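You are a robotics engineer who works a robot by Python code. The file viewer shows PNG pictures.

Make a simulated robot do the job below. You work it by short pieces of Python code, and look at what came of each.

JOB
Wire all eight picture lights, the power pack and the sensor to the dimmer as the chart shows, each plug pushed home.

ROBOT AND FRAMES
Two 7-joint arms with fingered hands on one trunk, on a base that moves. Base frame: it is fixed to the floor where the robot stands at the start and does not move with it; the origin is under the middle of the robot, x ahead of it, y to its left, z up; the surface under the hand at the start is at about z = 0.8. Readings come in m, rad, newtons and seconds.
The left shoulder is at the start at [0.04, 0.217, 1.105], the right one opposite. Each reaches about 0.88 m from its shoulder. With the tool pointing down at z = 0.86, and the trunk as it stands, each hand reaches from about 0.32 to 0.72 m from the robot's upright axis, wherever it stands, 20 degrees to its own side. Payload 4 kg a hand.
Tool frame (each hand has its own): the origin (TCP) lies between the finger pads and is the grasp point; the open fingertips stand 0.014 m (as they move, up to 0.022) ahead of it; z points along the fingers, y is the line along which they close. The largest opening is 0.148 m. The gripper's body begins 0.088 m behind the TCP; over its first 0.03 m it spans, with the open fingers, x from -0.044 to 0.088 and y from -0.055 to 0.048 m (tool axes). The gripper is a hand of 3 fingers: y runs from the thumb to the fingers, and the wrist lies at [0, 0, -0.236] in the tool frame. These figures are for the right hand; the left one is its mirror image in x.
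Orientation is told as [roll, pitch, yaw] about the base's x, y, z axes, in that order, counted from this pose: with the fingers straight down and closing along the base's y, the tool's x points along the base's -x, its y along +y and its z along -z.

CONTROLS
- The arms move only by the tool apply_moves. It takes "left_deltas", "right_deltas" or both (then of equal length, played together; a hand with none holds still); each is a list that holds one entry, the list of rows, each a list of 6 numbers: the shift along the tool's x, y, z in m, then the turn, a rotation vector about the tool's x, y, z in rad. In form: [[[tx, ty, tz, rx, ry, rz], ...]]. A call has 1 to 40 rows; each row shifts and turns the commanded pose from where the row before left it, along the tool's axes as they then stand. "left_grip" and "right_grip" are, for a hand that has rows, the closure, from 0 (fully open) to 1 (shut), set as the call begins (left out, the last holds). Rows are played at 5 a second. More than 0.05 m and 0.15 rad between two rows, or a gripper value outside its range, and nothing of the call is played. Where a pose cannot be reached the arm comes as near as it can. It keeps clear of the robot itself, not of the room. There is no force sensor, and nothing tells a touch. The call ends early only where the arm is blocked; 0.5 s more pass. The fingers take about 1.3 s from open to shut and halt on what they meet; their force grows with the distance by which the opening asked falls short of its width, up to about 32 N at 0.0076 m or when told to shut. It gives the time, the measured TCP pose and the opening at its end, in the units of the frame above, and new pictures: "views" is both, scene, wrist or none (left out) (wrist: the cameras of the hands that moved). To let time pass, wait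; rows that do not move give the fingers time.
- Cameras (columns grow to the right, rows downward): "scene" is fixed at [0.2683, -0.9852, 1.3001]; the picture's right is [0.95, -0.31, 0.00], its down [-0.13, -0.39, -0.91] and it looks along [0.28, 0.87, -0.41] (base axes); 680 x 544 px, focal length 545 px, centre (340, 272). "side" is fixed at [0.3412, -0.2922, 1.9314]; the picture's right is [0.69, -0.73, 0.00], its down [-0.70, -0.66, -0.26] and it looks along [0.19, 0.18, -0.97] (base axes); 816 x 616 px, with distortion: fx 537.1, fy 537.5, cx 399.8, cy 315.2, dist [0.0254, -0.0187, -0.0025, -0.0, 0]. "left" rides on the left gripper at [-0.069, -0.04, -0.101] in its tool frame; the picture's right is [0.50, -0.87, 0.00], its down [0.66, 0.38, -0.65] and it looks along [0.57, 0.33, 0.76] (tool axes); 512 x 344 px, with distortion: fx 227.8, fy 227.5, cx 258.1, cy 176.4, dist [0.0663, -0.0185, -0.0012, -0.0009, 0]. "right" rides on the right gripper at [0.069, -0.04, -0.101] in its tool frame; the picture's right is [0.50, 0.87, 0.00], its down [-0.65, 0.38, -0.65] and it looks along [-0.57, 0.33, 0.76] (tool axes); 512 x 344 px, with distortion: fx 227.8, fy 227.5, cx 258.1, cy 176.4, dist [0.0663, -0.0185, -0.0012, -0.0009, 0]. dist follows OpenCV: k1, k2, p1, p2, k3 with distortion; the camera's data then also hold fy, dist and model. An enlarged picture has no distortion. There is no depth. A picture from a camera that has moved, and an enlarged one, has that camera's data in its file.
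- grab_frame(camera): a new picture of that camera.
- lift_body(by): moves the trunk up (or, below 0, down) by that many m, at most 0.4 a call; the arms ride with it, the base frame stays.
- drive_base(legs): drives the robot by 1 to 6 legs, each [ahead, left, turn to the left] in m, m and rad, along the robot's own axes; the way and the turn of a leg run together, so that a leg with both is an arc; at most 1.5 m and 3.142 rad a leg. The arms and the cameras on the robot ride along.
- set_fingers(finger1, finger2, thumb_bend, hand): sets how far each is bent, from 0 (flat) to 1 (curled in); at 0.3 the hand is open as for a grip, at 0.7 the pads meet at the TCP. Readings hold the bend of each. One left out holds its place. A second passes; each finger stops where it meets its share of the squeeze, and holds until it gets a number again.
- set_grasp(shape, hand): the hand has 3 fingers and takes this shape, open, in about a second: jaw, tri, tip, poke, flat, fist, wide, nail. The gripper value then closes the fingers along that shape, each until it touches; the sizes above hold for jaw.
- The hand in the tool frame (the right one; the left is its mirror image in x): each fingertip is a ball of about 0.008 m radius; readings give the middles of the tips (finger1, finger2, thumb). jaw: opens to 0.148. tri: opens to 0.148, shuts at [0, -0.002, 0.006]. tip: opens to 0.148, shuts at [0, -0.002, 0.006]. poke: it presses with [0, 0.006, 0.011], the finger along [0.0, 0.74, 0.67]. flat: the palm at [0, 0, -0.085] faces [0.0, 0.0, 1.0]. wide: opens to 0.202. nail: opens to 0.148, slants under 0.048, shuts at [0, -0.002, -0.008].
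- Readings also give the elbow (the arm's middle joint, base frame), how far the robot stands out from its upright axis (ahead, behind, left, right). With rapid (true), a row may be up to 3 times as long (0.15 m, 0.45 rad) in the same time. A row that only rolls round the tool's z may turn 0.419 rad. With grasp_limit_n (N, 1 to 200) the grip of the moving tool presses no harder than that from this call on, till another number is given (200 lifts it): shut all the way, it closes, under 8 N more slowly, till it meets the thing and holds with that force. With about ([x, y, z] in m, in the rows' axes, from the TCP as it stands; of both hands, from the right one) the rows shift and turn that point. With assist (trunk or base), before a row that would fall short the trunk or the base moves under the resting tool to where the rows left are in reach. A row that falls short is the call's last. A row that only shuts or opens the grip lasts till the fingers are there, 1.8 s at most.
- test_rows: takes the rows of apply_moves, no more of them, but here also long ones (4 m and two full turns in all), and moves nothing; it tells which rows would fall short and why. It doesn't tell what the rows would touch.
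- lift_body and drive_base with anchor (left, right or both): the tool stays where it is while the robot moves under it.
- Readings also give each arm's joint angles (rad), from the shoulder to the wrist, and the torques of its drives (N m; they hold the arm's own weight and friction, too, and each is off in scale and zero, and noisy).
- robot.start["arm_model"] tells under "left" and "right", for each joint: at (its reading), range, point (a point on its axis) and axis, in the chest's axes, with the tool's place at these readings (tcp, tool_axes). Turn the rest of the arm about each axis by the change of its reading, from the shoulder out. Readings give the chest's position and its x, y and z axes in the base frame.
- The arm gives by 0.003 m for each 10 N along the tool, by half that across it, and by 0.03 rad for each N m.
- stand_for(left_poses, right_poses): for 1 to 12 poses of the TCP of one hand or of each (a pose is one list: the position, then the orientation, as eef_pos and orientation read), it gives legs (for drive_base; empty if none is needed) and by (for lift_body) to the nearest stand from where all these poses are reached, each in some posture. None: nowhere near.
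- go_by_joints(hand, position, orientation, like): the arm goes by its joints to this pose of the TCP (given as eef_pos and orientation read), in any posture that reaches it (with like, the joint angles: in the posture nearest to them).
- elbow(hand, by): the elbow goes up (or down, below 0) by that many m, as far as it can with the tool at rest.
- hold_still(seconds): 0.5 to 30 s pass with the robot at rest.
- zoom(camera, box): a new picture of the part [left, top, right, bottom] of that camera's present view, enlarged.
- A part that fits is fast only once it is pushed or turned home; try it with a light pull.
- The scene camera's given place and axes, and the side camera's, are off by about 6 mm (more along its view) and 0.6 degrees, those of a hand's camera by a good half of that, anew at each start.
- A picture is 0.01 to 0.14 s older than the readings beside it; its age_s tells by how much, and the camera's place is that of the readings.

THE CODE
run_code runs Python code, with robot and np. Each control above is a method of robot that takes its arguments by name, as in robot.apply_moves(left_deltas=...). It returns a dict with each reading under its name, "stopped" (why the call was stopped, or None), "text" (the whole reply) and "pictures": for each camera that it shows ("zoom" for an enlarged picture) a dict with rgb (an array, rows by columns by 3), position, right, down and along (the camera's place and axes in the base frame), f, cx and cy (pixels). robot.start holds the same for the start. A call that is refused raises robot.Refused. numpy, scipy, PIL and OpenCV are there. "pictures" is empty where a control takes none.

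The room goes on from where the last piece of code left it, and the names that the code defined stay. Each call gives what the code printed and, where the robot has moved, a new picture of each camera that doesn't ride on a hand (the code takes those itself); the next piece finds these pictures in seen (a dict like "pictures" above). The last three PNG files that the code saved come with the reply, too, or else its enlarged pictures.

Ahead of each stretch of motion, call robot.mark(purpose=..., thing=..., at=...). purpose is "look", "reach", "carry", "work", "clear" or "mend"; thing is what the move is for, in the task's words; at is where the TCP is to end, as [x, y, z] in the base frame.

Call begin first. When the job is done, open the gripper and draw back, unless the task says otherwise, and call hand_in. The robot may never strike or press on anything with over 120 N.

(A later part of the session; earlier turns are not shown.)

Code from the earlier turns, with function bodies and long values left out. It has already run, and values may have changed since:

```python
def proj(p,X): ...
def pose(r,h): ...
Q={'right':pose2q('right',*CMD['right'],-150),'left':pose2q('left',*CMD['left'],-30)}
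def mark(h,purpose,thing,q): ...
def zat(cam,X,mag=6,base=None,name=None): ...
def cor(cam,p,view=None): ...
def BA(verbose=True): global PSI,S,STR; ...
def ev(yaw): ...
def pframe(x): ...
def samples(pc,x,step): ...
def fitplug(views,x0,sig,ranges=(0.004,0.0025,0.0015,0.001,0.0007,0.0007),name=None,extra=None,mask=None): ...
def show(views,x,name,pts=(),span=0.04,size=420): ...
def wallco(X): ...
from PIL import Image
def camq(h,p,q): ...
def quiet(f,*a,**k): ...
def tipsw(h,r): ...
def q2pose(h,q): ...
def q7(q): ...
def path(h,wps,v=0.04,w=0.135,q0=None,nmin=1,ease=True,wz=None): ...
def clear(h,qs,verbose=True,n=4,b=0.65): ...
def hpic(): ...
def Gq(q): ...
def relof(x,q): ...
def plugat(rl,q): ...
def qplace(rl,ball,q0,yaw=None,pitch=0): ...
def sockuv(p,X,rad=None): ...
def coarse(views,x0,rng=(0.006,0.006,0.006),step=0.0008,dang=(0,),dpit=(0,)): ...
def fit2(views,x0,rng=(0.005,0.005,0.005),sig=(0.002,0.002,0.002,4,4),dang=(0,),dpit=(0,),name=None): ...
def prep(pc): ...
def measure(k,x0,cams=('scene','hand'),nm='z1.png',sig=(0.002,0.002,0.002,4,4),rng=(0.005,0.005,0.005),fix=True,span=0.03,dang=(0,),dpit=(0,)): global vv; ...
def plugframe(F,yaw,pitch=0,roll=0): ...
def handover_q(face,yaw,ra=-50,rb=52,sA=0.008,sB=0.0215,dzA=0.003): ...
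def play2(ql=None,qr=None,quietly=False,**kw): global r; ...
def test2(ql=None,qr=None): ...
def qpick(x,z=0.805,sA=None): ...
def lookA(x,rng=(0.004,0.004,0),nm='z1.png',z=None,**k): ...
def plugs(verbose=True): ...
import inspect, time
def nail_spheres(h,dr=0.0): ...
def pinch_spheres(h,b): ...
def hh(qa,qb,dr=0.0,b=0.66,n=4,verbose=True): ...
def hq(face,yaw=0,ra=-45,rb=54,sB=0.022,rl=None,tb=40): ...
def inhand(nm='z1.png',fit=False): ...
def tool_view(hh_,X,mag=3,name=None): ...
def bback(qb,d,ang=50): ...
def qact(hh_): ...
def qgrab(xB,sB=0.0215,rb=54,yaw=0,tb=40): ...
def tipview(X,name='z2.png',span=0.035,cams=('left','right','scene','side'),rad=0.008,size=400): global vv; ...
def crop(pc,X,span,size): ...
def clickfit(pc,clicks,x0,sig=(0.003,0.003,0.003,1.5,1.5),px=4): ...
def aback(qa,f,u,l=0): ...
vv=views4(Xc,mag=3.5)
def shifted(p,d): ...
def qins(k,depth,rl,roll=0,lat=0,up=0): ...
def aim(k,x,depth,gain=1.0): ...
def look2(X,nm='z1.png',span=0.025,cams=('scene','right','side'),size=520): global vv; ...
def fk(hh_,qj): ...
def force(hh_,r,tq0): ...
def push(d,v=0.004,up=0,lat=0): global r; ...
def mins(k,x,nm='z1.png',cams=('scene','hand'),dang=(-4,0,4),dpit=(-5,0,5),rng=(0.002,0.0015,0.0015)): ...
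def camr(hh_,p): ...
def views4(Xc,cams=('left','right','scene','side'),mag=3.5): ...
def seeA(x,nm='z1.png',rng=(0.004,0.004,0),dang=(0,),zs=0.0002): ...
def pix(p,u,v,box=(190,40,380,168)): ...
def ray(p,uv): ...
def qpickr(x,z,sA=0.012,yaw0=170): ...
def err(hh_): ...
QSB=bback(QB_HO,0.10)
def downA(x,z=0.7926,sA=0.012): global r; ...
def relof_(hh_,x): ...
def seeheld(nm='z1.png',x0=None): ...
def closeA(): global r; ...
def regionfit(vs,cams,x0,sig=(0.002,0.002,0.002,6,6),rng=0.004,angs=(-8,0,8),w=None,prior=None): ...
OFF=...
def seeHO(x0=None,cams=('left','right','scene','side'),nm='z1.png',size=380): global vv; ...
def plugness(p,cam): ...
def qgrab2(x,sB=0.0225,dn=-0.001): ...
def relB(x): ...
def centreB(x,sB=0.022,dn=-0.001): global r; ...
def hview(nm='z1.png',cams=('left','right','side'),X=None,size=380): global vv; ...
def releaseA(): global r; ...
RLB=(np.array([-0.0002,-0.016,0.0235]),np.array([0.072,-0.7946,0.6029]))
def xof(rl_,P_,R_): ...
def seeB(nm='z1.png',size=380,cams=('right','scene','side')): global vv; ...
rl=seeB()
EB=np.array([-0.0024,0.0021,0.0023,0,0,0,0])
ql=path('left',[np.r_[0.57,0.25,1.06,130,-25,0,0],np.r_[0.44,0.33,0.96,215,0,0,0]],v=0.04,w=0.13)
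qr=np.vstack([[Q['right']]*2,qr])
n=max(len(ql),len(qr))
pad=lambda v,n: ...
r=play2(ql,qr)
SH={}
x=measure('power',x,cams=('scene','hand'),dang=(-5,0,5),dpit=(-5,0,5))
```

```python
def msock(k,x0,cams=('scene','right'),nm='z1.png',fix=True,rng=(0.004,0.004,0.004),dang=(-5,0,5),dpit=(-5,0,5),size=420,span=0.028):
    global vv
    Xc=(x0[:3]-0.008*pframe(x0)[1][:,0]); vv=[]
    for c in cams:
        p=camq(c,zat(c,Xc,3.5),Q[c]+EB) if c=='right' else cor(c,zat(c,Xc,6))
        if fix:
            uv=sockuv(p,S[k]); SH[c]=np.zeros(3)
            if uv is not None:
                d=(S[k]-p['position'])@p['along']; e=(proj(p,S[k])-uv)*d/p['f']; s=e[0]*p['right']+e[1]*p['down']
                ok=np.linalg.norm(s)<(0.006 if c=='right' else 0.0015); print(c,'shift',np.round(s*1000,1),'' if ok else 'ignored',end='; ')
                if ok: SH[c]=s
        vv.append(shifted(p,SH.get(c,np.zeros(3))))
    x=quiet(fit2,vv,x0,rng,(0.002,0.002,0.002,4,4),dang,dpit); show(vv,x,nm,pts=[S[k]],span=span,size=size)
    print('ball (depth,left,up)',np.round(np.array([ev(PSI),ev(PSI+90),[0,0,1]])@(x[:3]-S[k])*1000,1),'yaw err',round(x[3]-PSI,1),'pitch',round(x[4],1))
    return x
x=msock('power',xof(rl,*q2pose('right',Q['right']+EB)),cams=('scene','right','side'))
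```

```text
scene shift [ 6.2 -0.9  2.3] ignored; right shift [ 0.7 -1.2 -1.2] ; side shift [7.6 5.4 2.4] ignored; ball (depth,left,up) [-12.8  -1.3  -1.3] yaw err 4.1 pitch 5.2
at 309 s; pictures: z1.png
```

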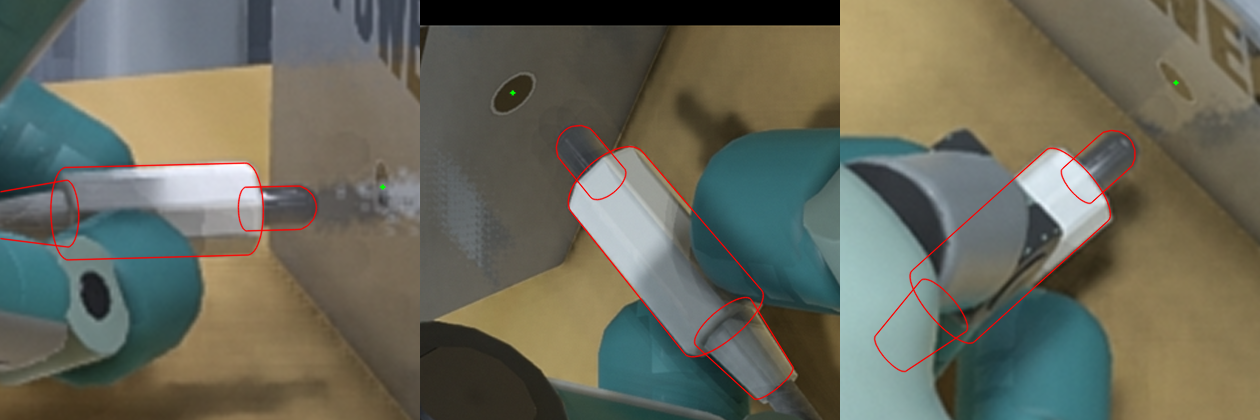

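```python
q1,rl_=aim('power',x,-0.0055); q2,_=aim('power',x,0.0012); print(q1-Q['right'])
mark('right','work','push plug home in the power pack',aim('power',x,0.0068)[0])
qs=path('right',[q1],v=0.006); r=play2(None,np.vstack([qs,qs[-1:]]),quietly=True)
x=msock('power',xof(rl_,*q2pose('right',Q['right'])),cams=('scene','right','side'),fix=False,rng=(0.002,0.002,0.002),dang=(0,),dpit=(0,))
tq0=np.array(r['right_joint torques'])
q2,rl_=aim('power',x,0.0012,gain=0); qm,_=aim('power',x,-0.003,gain=0); print(q2-Q['right'])
r=play2(None,[qm,(qm+q2)/2,q2],quietly=True,grasp_limit_n=32); print(r['right_fingertips'][:2],force('right',r,tq0))
x=msock('power',xof(rl_,*q2pose('right',Q['right'])),cams=('scene','right','side'),fix=False,rng=(0.002,0.002,0.002),dang=(0,),dpit=(0,),nm='z2.png')
```

```text
[ 0.0077  0.0029 -0.0012 -2.7393  5.4139  0.      0.    ]
ball (depth,left,up) [-5.8 -0.3  0.2] yaw err -0.6 pitch -0.0
[ 0.007  -0.     -0.0002  0.      0.      0.      0.    ]
[[0.0056, 0.0043, 0.0048], [-0.0158, 0.0073, 0.0102]] [ 4.5  1.  -1.7]
ball (depth,left,up) [-0.2  1.3 -0.2] yaw err -1.5 pitch 0.6
at 312 s; pictures: scene, side, z1.png, z2.png
```

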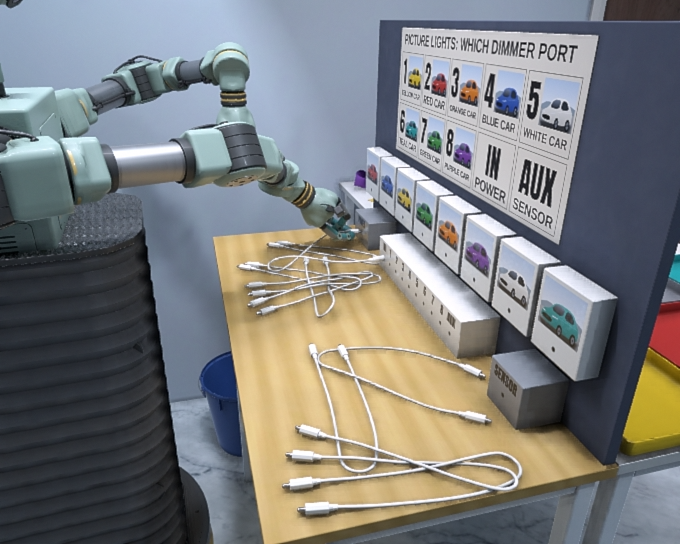

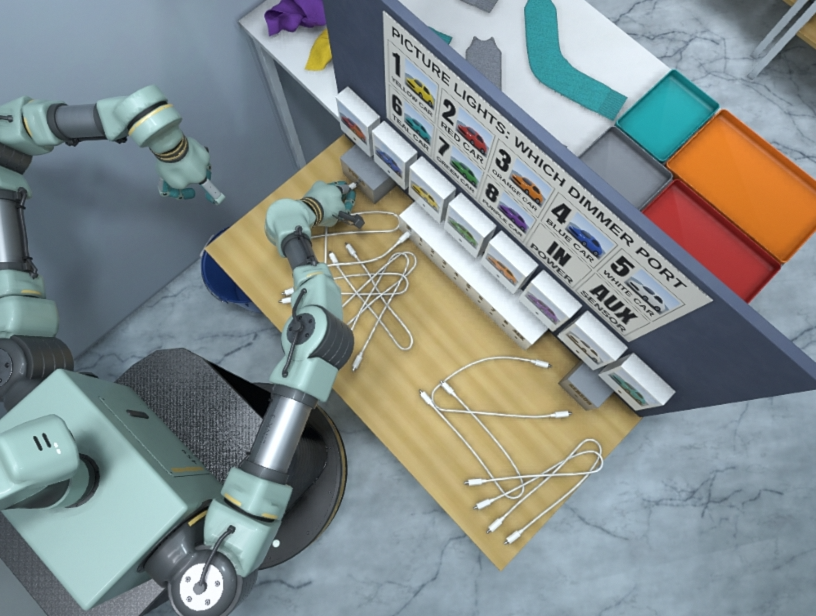

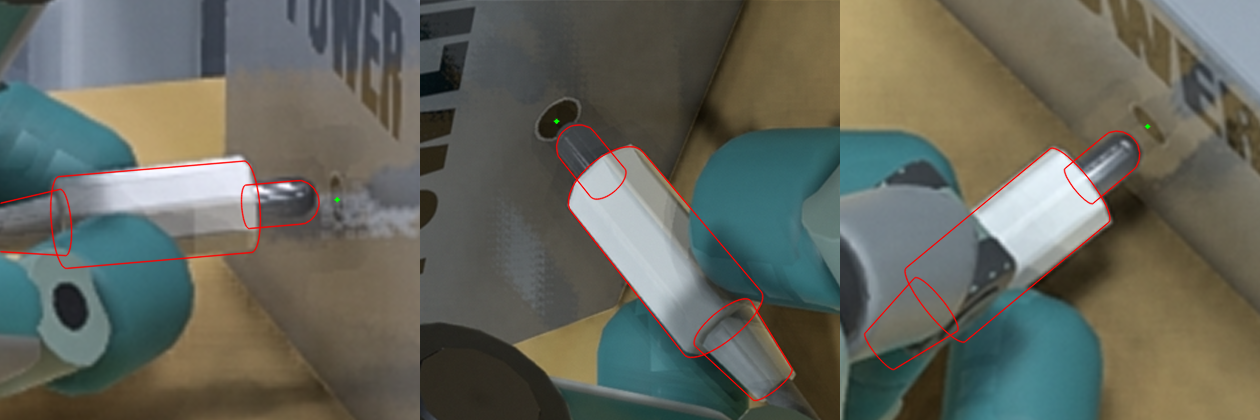

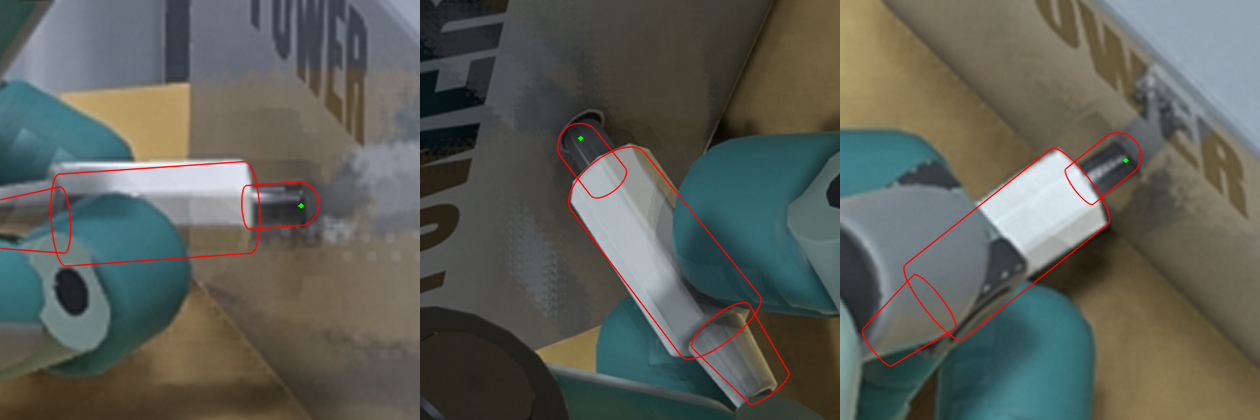

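```python
def mpin(k,x0,cams=('scene','right','side'),nm='z1.png',size=420,span=0.026,ang=(-8,-4,0,4,8),dr=0.004):
    """plug whose pin is in the socket: unknown depth and two angles; each view may be shifted a little"""
    global vv
    Xc=S[k]-0.016*ev(PSI)
    vv=[shifted(p,SH2.get(c,np.zeros(3))) for p,c in zip(views4(Xc,cams,mag=3.8),cams)]
    d0=(x0[:3]-S[k])@ev(PSI); x=np.r_[S[k]+d0*ev(PSI),PSI,0]
    pre=[prep(p) for p in vv]; best=(-1,None); res=[]
    for da in ang:
      for dp in ang:
        x=np.r_[S[k],PSI+da,dp]; o,G=pframe(x); x[:3]=S[k]+d0*G[:,0]; ds=np.arange(-dr,dr+1e-9,0.0005); sc=np.zeros(len(ds))
        for p,c,(gr,teal) in zip(vv,cams,pre):
            ss=[s for s in samples(p,x,max(2,0.0009*p['f']/((o-p['position'])@p['along']))) if s[0]!='pin' or s[1][0]<-d0-0.001]
            P=np.array([x[:3]+G@s[1] for s in ss]); N=np.array([s[3] for s in ss]); ax=proj(p,o+G[:,0]*0.01)-proj(p,o); ax/=np.linalg.norm(ax); w=np.where(np.abs(N@ax)>0.5,2.5,1.0)
            m=0.001 if c=='right' else 0.0005; sh=[a*p['right']+b*p['down'] for a in (-m,-m/2,0,m/2,m) for b in (-m,-m/2,0,m/2,m)]
            D=P[None,None]+ds[:,None,None,None]*G[:,0]+np.array(sh)[None,:,None]-p['position']; z=D@p['along']; u=p['cx']+p['f']*(D@p['right'])/z; v=p['cy']+p['f']*(D@p['down'])/z
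            H_,W_=teal.shape; ok=(u>1)&(u<W_-2)&(v>1)&(v<H_-2); ui=np.clip(np.round(u).astype(int),0,W_-1); vi=np.clip(np.round(v).astype(int),0,H_-1)
            gn=np.linalg.norm(gr[0][vi,ui]*N[:,0,None]+gr[1][vi,ui]*N[:,1,None],axis=-1)
            sc+=((np.minimum(gn,7)*w*ok*(1-teal[vi,ui])).sum(-1)*(1-0.03*(np.array(sh)**2).sum(1)/m**2)).max(1)
        j=sc.argmax(); res.append((sc[j],da,dp,d0+ds[j]))
    res=np.array(res); wt=np.exp((res[:,0]-res[:,0].max())/(0.03*res[:,0].max())); da,dp,d=(res[:,1:]*wt[:,None]).sum(0)/wt.sum()
    x=np.r_[S[k],PSI+da,dp]; x[:3]=S[k]+d*pframe(x)[1][:,0]; show(vv,x,nm,span=span,size=size)
    print('depth %.1f mm (home 6.8) yaw err %.1f pitch %.1f'%(d*1000,da,dp)); return x
SH2={'right':SH['right']+(Q['right']+EB-qact('right'))[:3]*0+np.array([-0.003,0,0])}
t0=time.time(); x=mpin('power',x); print(time.time()-t0, err('right'))
Image.fromarray(np.hstack([crop(p,S['power']-0.006*ev(PSI),0.012,420)['rgb'] for p in vv])).save('z2.png')
```

```text
depth -1.2 mm (home 6.8) yaw err -7.9 pitch 0.1
7.663953065872192 [ 0.001  -0.002   0.0027  0.      0.      0.      0.    ]
at 312 s; pictures: z1.png, z2.png
```

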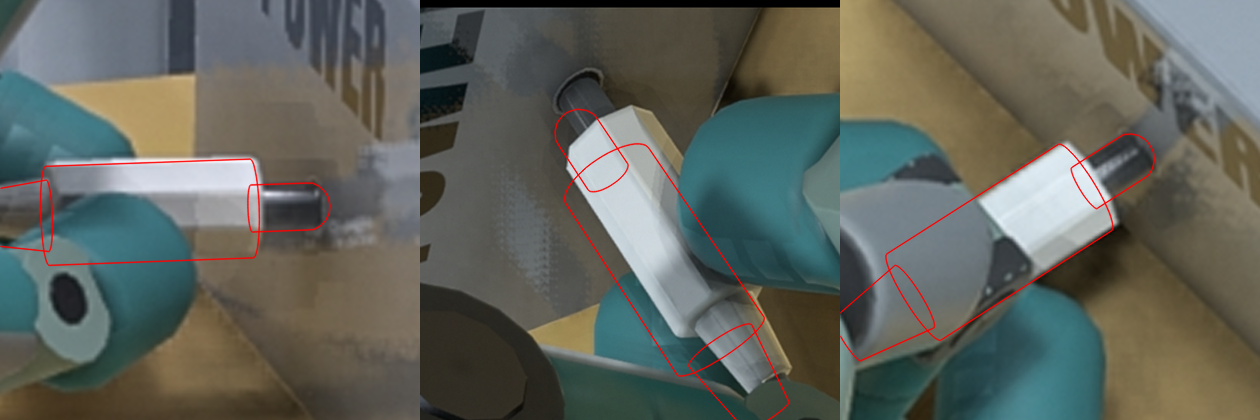

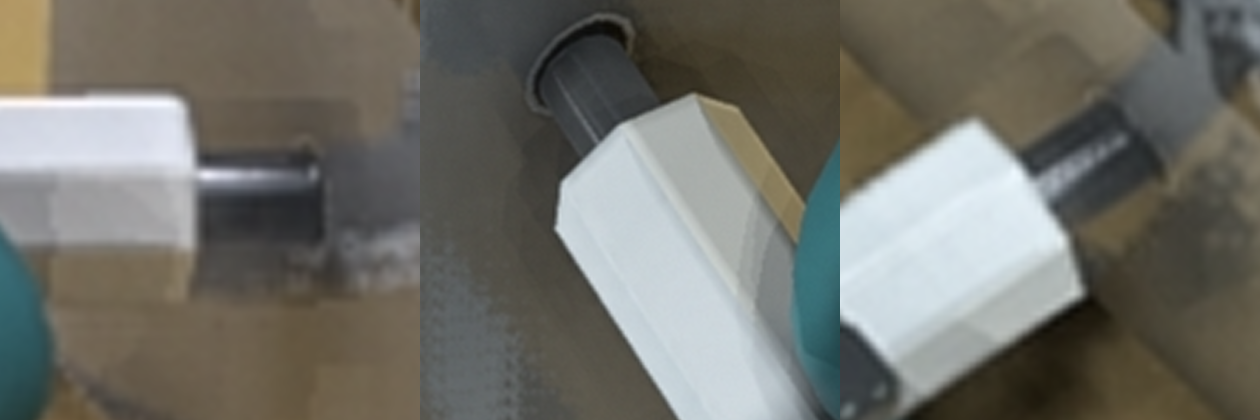

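```python
SH2={}
push(0.004,v=0.002,lat=-0.0035,up=-0.0003)
def mpin(k,d0,cams=('scene','right','side'),nm='z1.png',size=400,span=0.026,ang=(-9,-6,-3,0,3,6,9),dr=0.004):
    """plug whose pin is in the socket: unknown depth and two angles; each view may be shifted a little"""
    global vv
    vv=views4(S[k]-0.016*ev(PSI),cams,mag=3.8); pre=[prep(p) for p in vv]; ds=np.arange(-dr,dr+1e-9,0.0005)
    def ev_(da,dp,p,c,gr,teal,shs,dd):
        x=np.r_[S[k],PSI+da,dp]; o,G=pframe(x); x[:3]=S[k]+d0*G[:,0]
        ss=[s for s in samples(p,x,max(2,0.001*p['f']/((o-p['position'])@p['along']))) if s[0]!='pin']
        P=np.array([x[:3]+G@s[1] for s in ss]); N=np.array([s[3] for s in ss]); ax=proj(p,o+G[:,0]*0.01)-proj(p,o); ax/=np.linalg.norm(ax); w=np.where(np.abs(N@ax)>0.5,2.5,1.0)
        D=P[None,None]+dd[:,None,None,None]*G[:,0]+shs[None,:,None]-p['position']; z=D@p['along']; u=p['cx']+p['f']*(D@p['right'])/z; v=p['cy']+p['f']*(D@p['down'])/z
        H_,W_=teal.shape; ok=(u>1)&(u<W_-2)&(v>1)&(v<H_-2); ui=np.clip(np.round(u).astype(int),0,W_-1); vi=np.clip(np.round(v).astype(int),0,H_-1)
        gn=np.linalg.norm(gr[0][vi,ui]*N[:,0,None]+gr[1][vi,ui]*N[:,1,None],axis=-1)
        return (np.minimum(gn,7)*w*ok*(1-teal[vi,ui])).sum(-1)
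    res=[]; bsh={}
    for da in ang:
      for dp in ang:
        sc=np.zeros(len(ds))
        for p,c,(gr,teal) in zip(vv,cams,pre):
            if c=='right':
                gs=np.arange(-0.006,0.0061,0.0004); shs=np.array([a*p['right']+b*p['down'] for a in gs for b in gs]); e=ev_(da,dp,p,c,gr,teal,shs,np.zeros(1))[0]; sc+=e.max(); bsh[da,dp]=shs[e.argmax()]
            else:
                gs=(-0.0005,0,0.0005); shs=np.array([a*p['right']+b*p['down'] for a in gs for b in gs]); sc+=(ev_(da,dp,p,c,gr,teal,shs,ds)*(1-0.03*(shs**2).sum(1)/0.0005**2)).max(1)
        j=sc.argmax(); res.append((sc[j],da,dp,d0+ds[j]))
    res=np.array(res); wt=np.exp((res[:,0]-res[:,0].max())/(0.025*res[:,0].max())); da,dp,d=(res[:,1:]*wt[:,None]).sum(0)/wt.sum(); b=res[res[:,0].argmax()]
    x=np.r_[S[k],PSI+da,dp]; x[:3]=S[k]+d*pframe(x)[1][:,0]
    show([shifted(p,(d-d0)*ev(PSI)-bsh[int(b[1]),int(b[2])]) if c=='right' else p for p,c in zip(vv,cams)],x,nm,span=span,size=size)
    print('depth %.1f mm (home 6.8) yaw err %.1f pitch %.1f'%(d*1000,da,dp)); return d,da,dp
t0=time.time(); d,da,dp=mpin('power',0.002); print(time.time()-t0)
```

```text
right t 313.3 rows 5 err [-2.6 -1.   1.3] [-0. -3.  1.] q [ 1.58 -0.32 -2.1   0.94 -2.49  1.04  1.64] [0.71, 0.62, 1.0]
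[[0.0055, 0.0037, 0.004], [-0.017, 0.0091, 0.0111]] F [ 6.6 -0.8 -1.4]
depth 1.0 mm (home 6.8) yaw err -5.4 pitch -2.5
11.077345371246338
at 313 s; pictures: scene, side, z1.png
```

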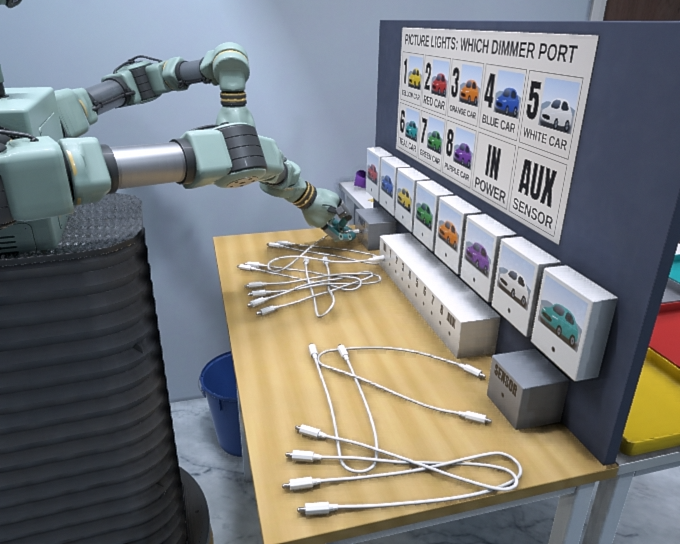

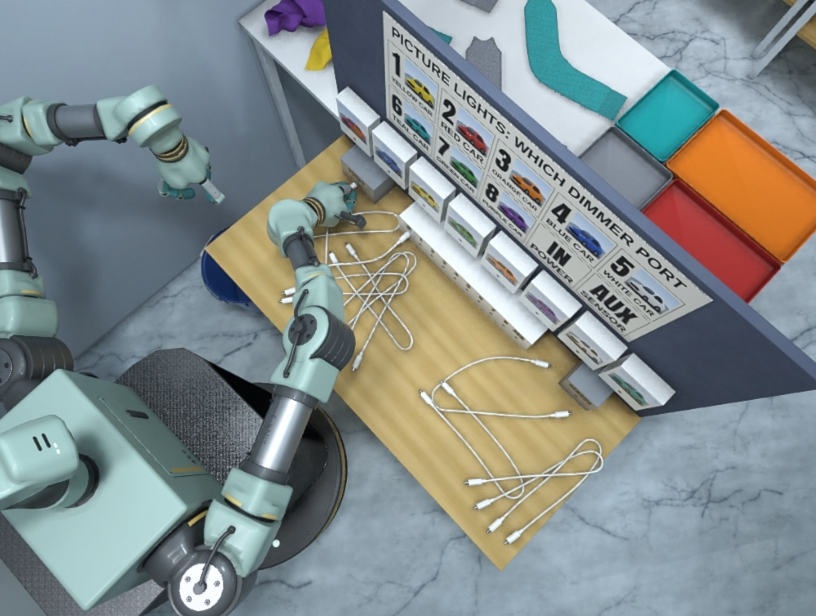

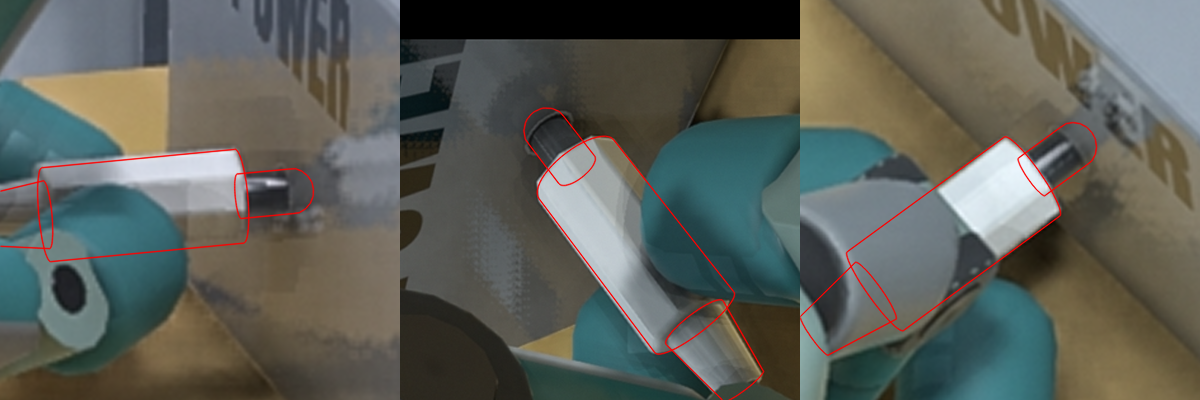

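```python
r=robot.set_fingers(finger1=0.63,finger2=0.63,hand='right')
d,da,dp=mpin('power',0.001,dr=0.002)
print(np.round([wallco(t)-wallco(S['power']) for t in tipsw('right',r)],4)[:2],err('right'))
```

```text
depth -1.0 mm (home 6.8) yaw err 9.0 pitch -9.0
[[-0.0252 -0.0226 -0.0099]
 [-0.0248  0.0135  0.0003]] [-0.0006 -0.0017  0.0044  0.      0.      0.      0.    ]
at 314 s; pictures: scene, side, z1.png
```

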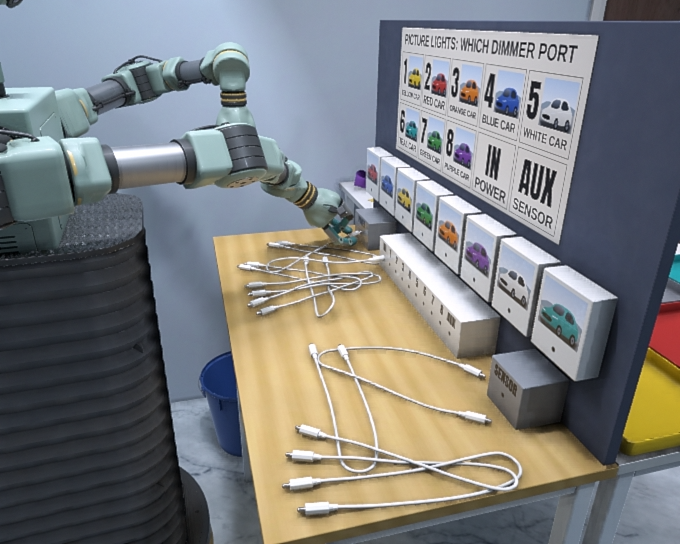

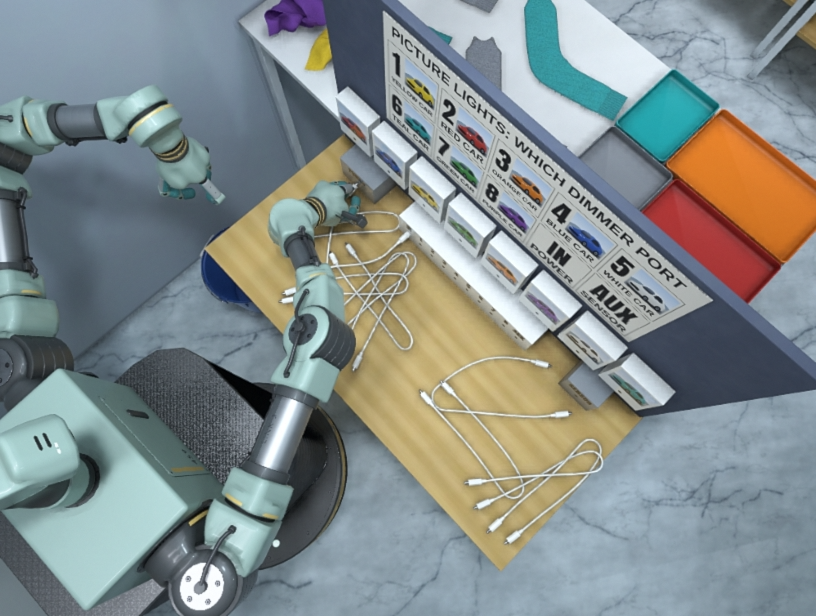

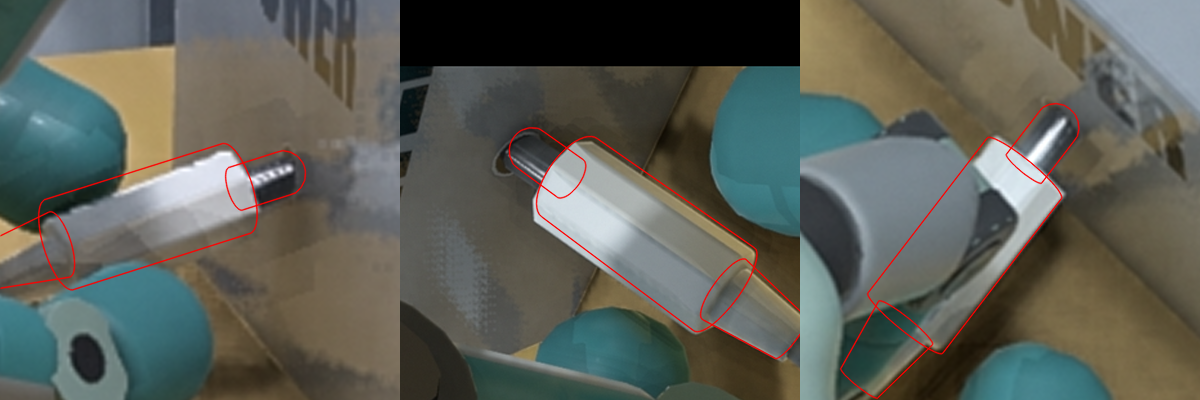

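```python
def mpin2(k,d0,a0,p0,**kw):
    global _A0
    return mpin(k,d0,**kw)
d,da,dp=mpin('power',-0.0005,dr=0.002,ang=(-15,-12,-9,6,9,12))
Rq=q2pose('right',Q['right'])[1]
E=Rq@((rl_[0]-0.027*rl_[1])-(rl[0]-0.027*rl[1])); print('E',E.round(4))
def qneck(k,d,da,dp,E,s=0.040):
    G=pframe(np.r_[0,0,0,PSI+da,dp])[1]; X=S[k]+(d-s)*G[:,0]
    q=Q['right'].copy(); q[3]=360+PSI; R_=q2pose('right',q)[1]; q[:3]=X-R_@np.array([0,-0.0037,0])-E; return q
qn=qneck('power',d,da,dp,E); print((qn-Q['right']).round(4)); clear('right',[qn+np.r_[E,0,0,0,0]],b=0.63)
```

```text
depth -0.6 mm (home 6.8) yaw err 8.1 pitch -12.0
E [-0.0028 -0.001   0.0034]
[-0.0171  0.001  -0.0078  0.7535  0.      0.      0.    ]
clear [('f10', 'table', 3), ('f11', 'table', 6), ('f20', 'table', 17), ('thumb', 'table', 23)]
at 314 s; pictures: z1.png
```

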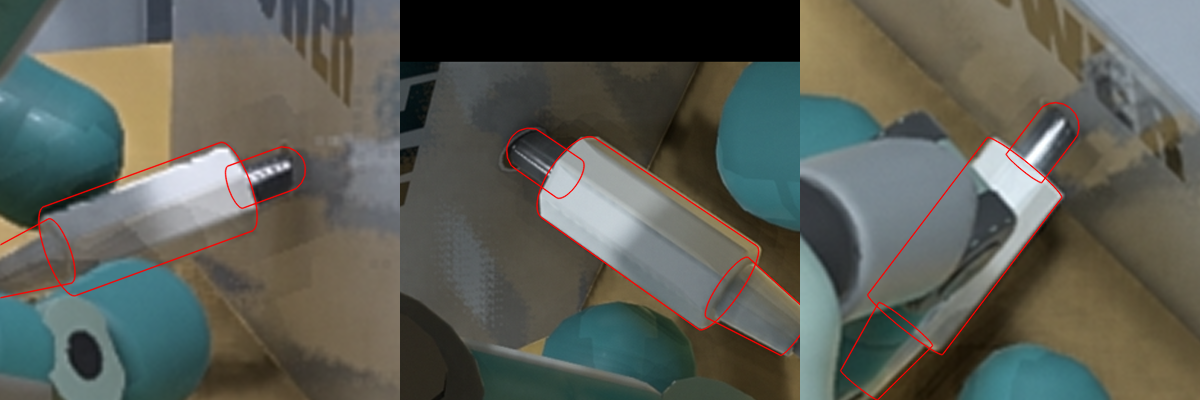

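```python
def qneck(k,d,da,dp,E,s=0.040,tilt=40,roll=None):
    G=pframe(np.r_[0,0,0,PSI+da,dp])[1]; X=S[k]+(d-s)*G[:,0]
    q=Q['right'].copy(); q[3]=360+PSI; q[4]=tilt; q[5]=q[5] if roll is None else roll
    R_=q2pose('right',q)[1]; q[:3]=X-R_@np.array([0,-0.0037,0])-E; return q
qn=qneck('power',d,da,dp,E,roll=11); clear('right',[qn+np.r_[E,0,0,0,0]],b=0.63)
qs=path('right',[qn],v=0.012); print(test2(None,qs)[:200])
r=play2(None,np.vstack([qs,qs[-1:]]))
look2(S['power']-0.024*ev(PSI),span=0.032,size=420)
```

```text
clear [('f10', 'table', 7), ('f11', 'table', 13), ('f20', 'table', 17), ('f21', 'table', 29)]
every row is in reach
right t 316.0 rows 3 err [ 0.5 -1.3  1.8] [-0.  0.  0.] q [ 1.58 -0.33 -2.05  0.88 -2.29  1.06  1.37] [0.63, 0.63, 1.0]
at 316 s; pictures: scene, side, z1.png
```

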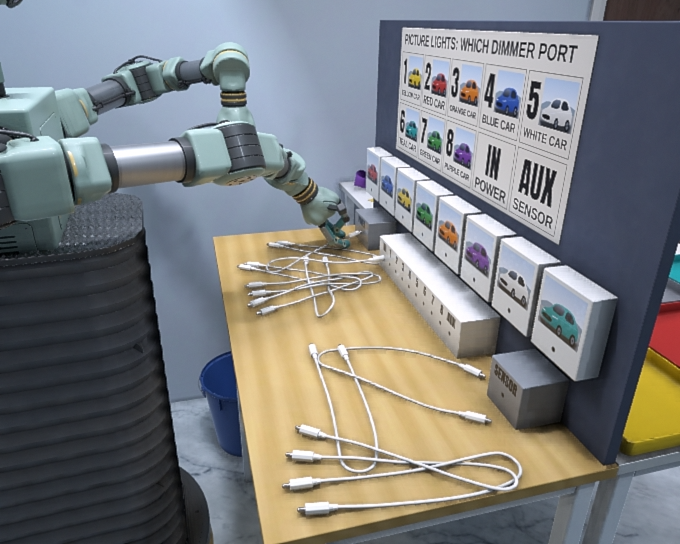

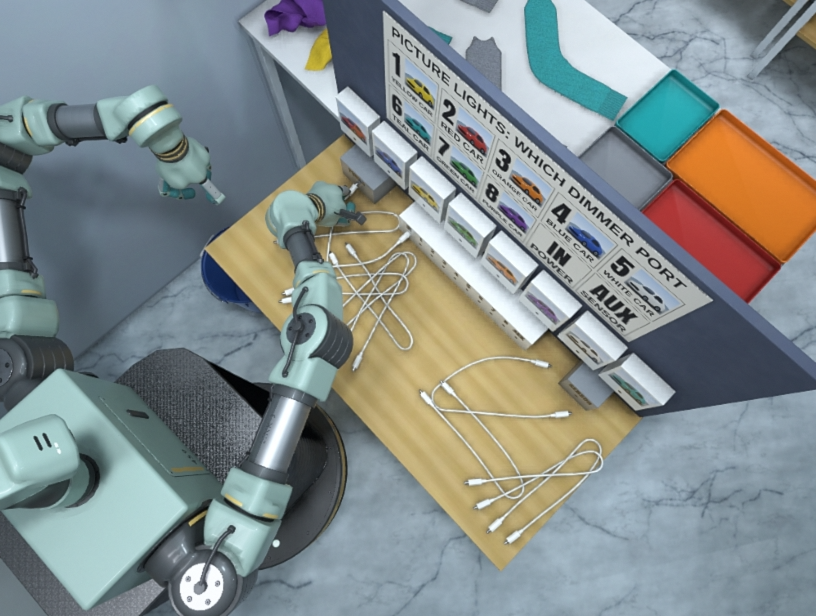

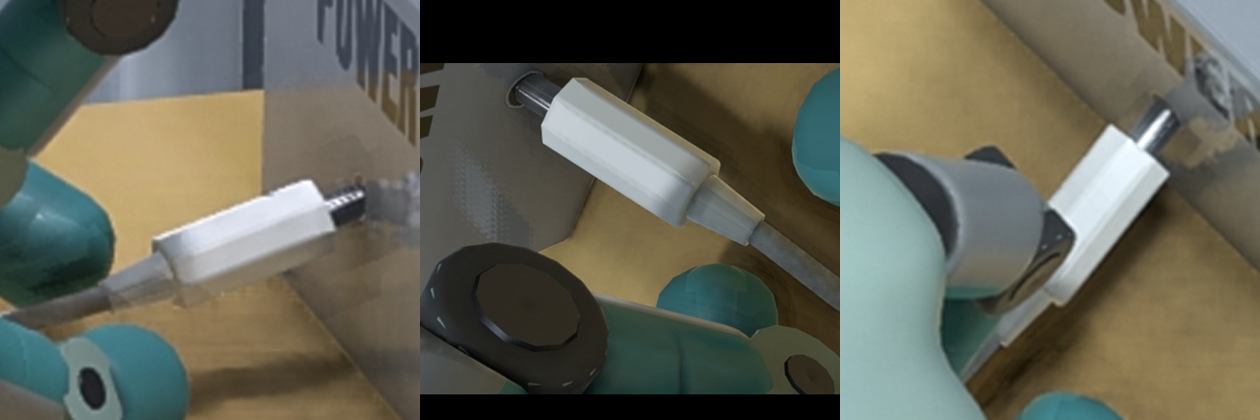

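```python
r=robot.set_fingers(finger1=0.70,finger2=0.70,hand='right'); print(r['right_fingertips'][:2])
tq0=np.array(r['right_joint torques'])
def off(q,f,l=0,u=0): o=q.copy(); o[:3]+=f*ev(PSI)+l*ev(PSI+90)+[0,0,u]; return o
lat=0.04*np.sin(np.radians(da)); up=-0.04*np.sin(np.radians(dp)); q0=Q['right'].copy()
qs=path('right',[off(q0,0.002,0.5*lat,0.5*up),off(q0,0.006,lat,up+0.001),off(q0,0.011,lat,up+0.002)],v=0.003)
r=play2(None,np.vstack([qs,qs[-1:]]),quietly=True); print(r['right_fingertips'][:2],'F',force('right',r,tq0))
d,da,dp=mpin('power',0.003,ang=(-6,-3,0,3,6))
```

```text
[[0.0084, 0.0025, 0.0071], [-0.008, 0.0028, 0.0071]]
[[0.0098, 0.0045, 0.0083], [-0.0074, 0.0061, 0.0068]] F [2.3 0.3 0.3]
depth 6.8 mm (home 6.8) yaw err 2.5 pitch -0.9
at 319 s; pictures: scene, side, z1.png
```

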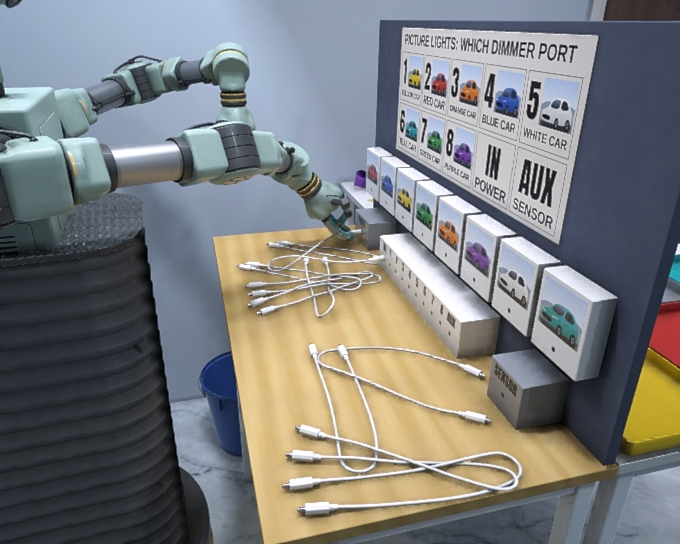

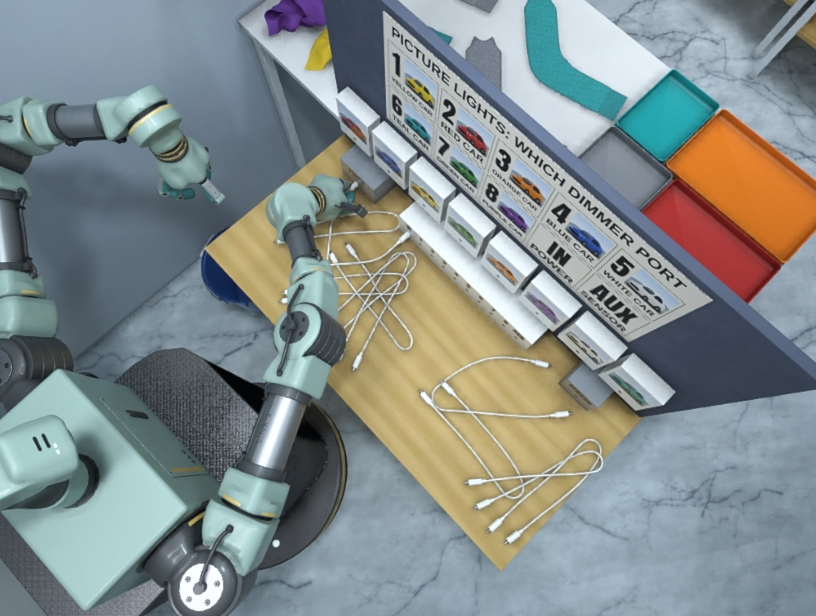

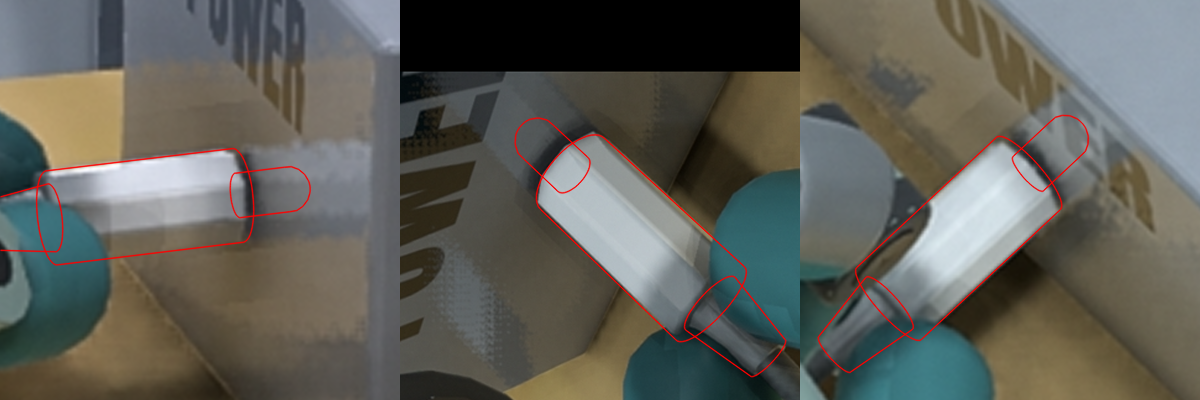

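```python
push(0.006,v=0.003,up=0.001)
look2(S['power']-0.008*ev(PSI),span=0.02,size=400)
push(-0.011,v=0.006,up=-0.002)
look2(S['power']-0.008*ev(PSI),'z2.png',span=0.02,size=400)
```

```text
right t 320.7 rows 3 err [-6.4  0.9  0.2] [-12.  -1.   2.] q [ 1.56 -0.37 -2.02  0.73 -2.21  1.05  1.23] [0.69, 0.69, 1.0]
[[0.009, 0.0051, 0.0065], [-0.0083, 0.0037, 0.0059]] F [12.3  2.3  0.5]
right t 321.4 rows 3 err [-0.2 -1.3  1.3] [-7. -0.  1.] q [ 1.58 -0.35 -2.04  0.81 -2.25  1.06  1.31] [0.71, 0.7, 1.0]
[[0.0072, -0.0013, 0.0052], [-0.0091, -0.0011, 0.0064]] F [-1.8 -1.1  3.5]
at 321 s; pictures: scene, side, z1.png, z2.png
```

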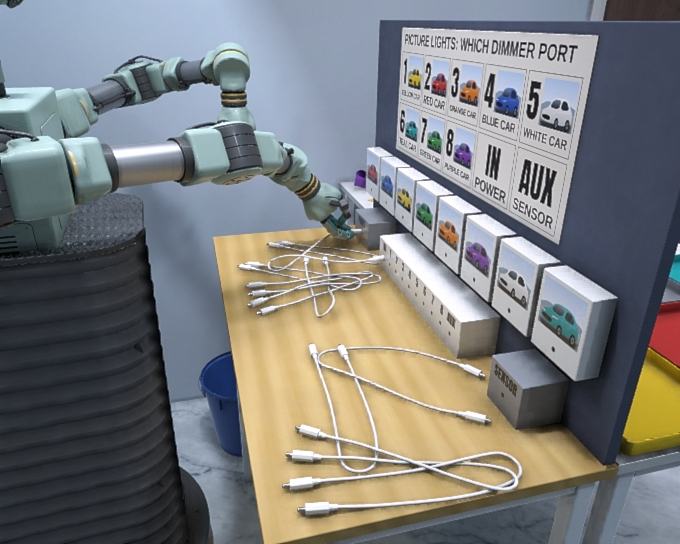

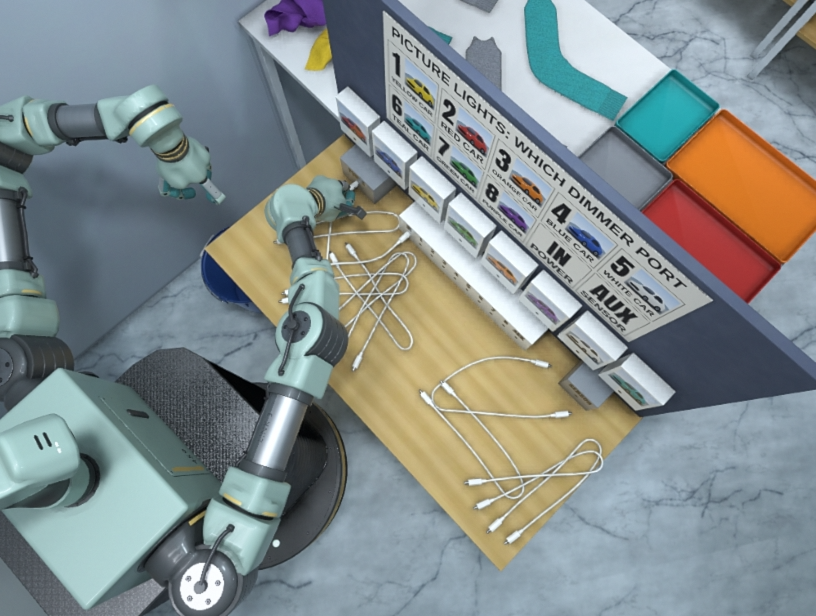

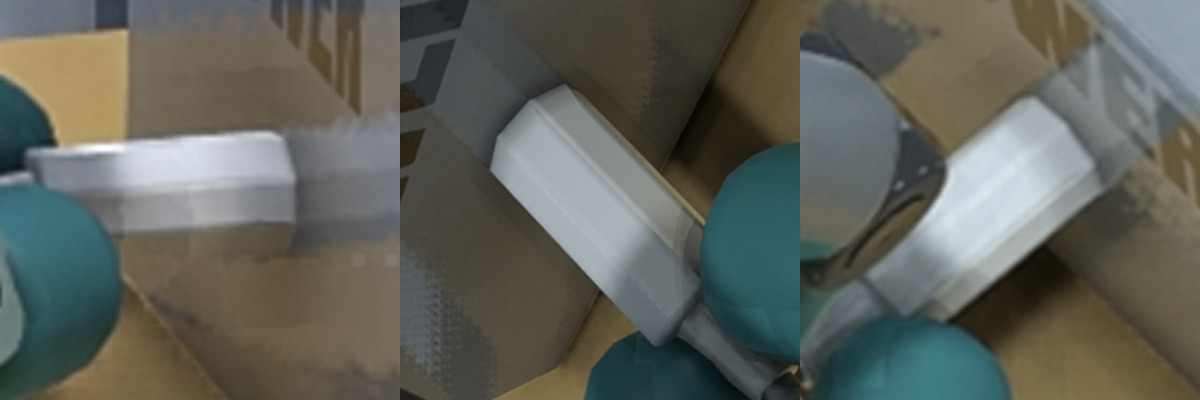

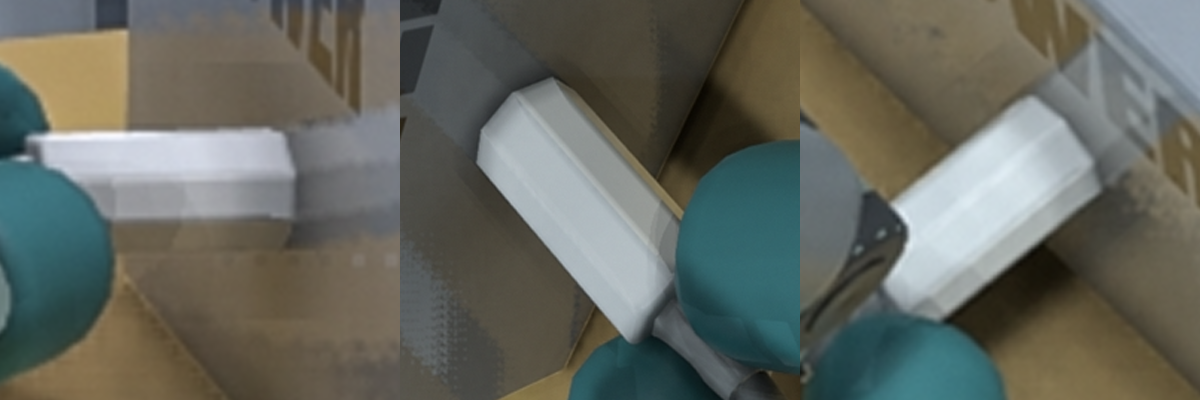

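```python
mark('right','clear','plug home in the power pack',QSB)
r=robot.set_fingers(finger1=0.62,finger2=0.62,hand='right')
QSB2=np.r_[0.50,-0.10,1.05,360,40,45,180]
qr=path('right',[bback(Q['right'],0.04,ang=30),np.r_[0.56,0.07,0.98,360,40,32,180],QSB2],v=0.04); clear('right',qr); print(test2(None,qr))
r=play2(None,qr)
PL=plugs()
```

```text
clear [('f10', 'table', 34), ('f11', 'table', 40), ('f20', 'table', 43), ('f10', 'power', 45)]
every row is in reach
right t 326.8 rows 12 err [-1.4 -1.   2.5] [-4. -6. -1.] q [ 2.    0.97 -1.78  2.34 -2.33  0.91  1.76] [0.62, 0.62, 0.99]
0 [0.6688 0.3306] -118.0
1 [0.5034 0.2331] 155.3
2 [0.4843 0.2305] 142.7
3 [0.4135 0.1298] 153.8
4 [0.5538 0.125 ] 72.1
5 [0.3971 0.1217] 143.5
6 [0.5927 0.1145] 79.6
7 [0.7136 0.0272] -2.2
8 [0.3973 0.0199] 177.0
9 [ 0.3979 -0.0198] 178.8
10 [ 0.3896 -0.0629] -158.1
11 [ 0.4655 -0.2315] 84.1
12 [ 0.51   -0.2497] 87.9
13 [ 0.6931 -0.3971] -62.1
14 [ 0.3932 -0.4223] 139.2
15 [ 0.3701 -0.4668] 155.8
16 [ 0.6457 -0.4888] -39.9
17 [ 0.3548 -0.5146] 172.6
18 [ 0.3633 -0.5529] 167.6
at 327 s; pictures: scene, side, z1.png
```

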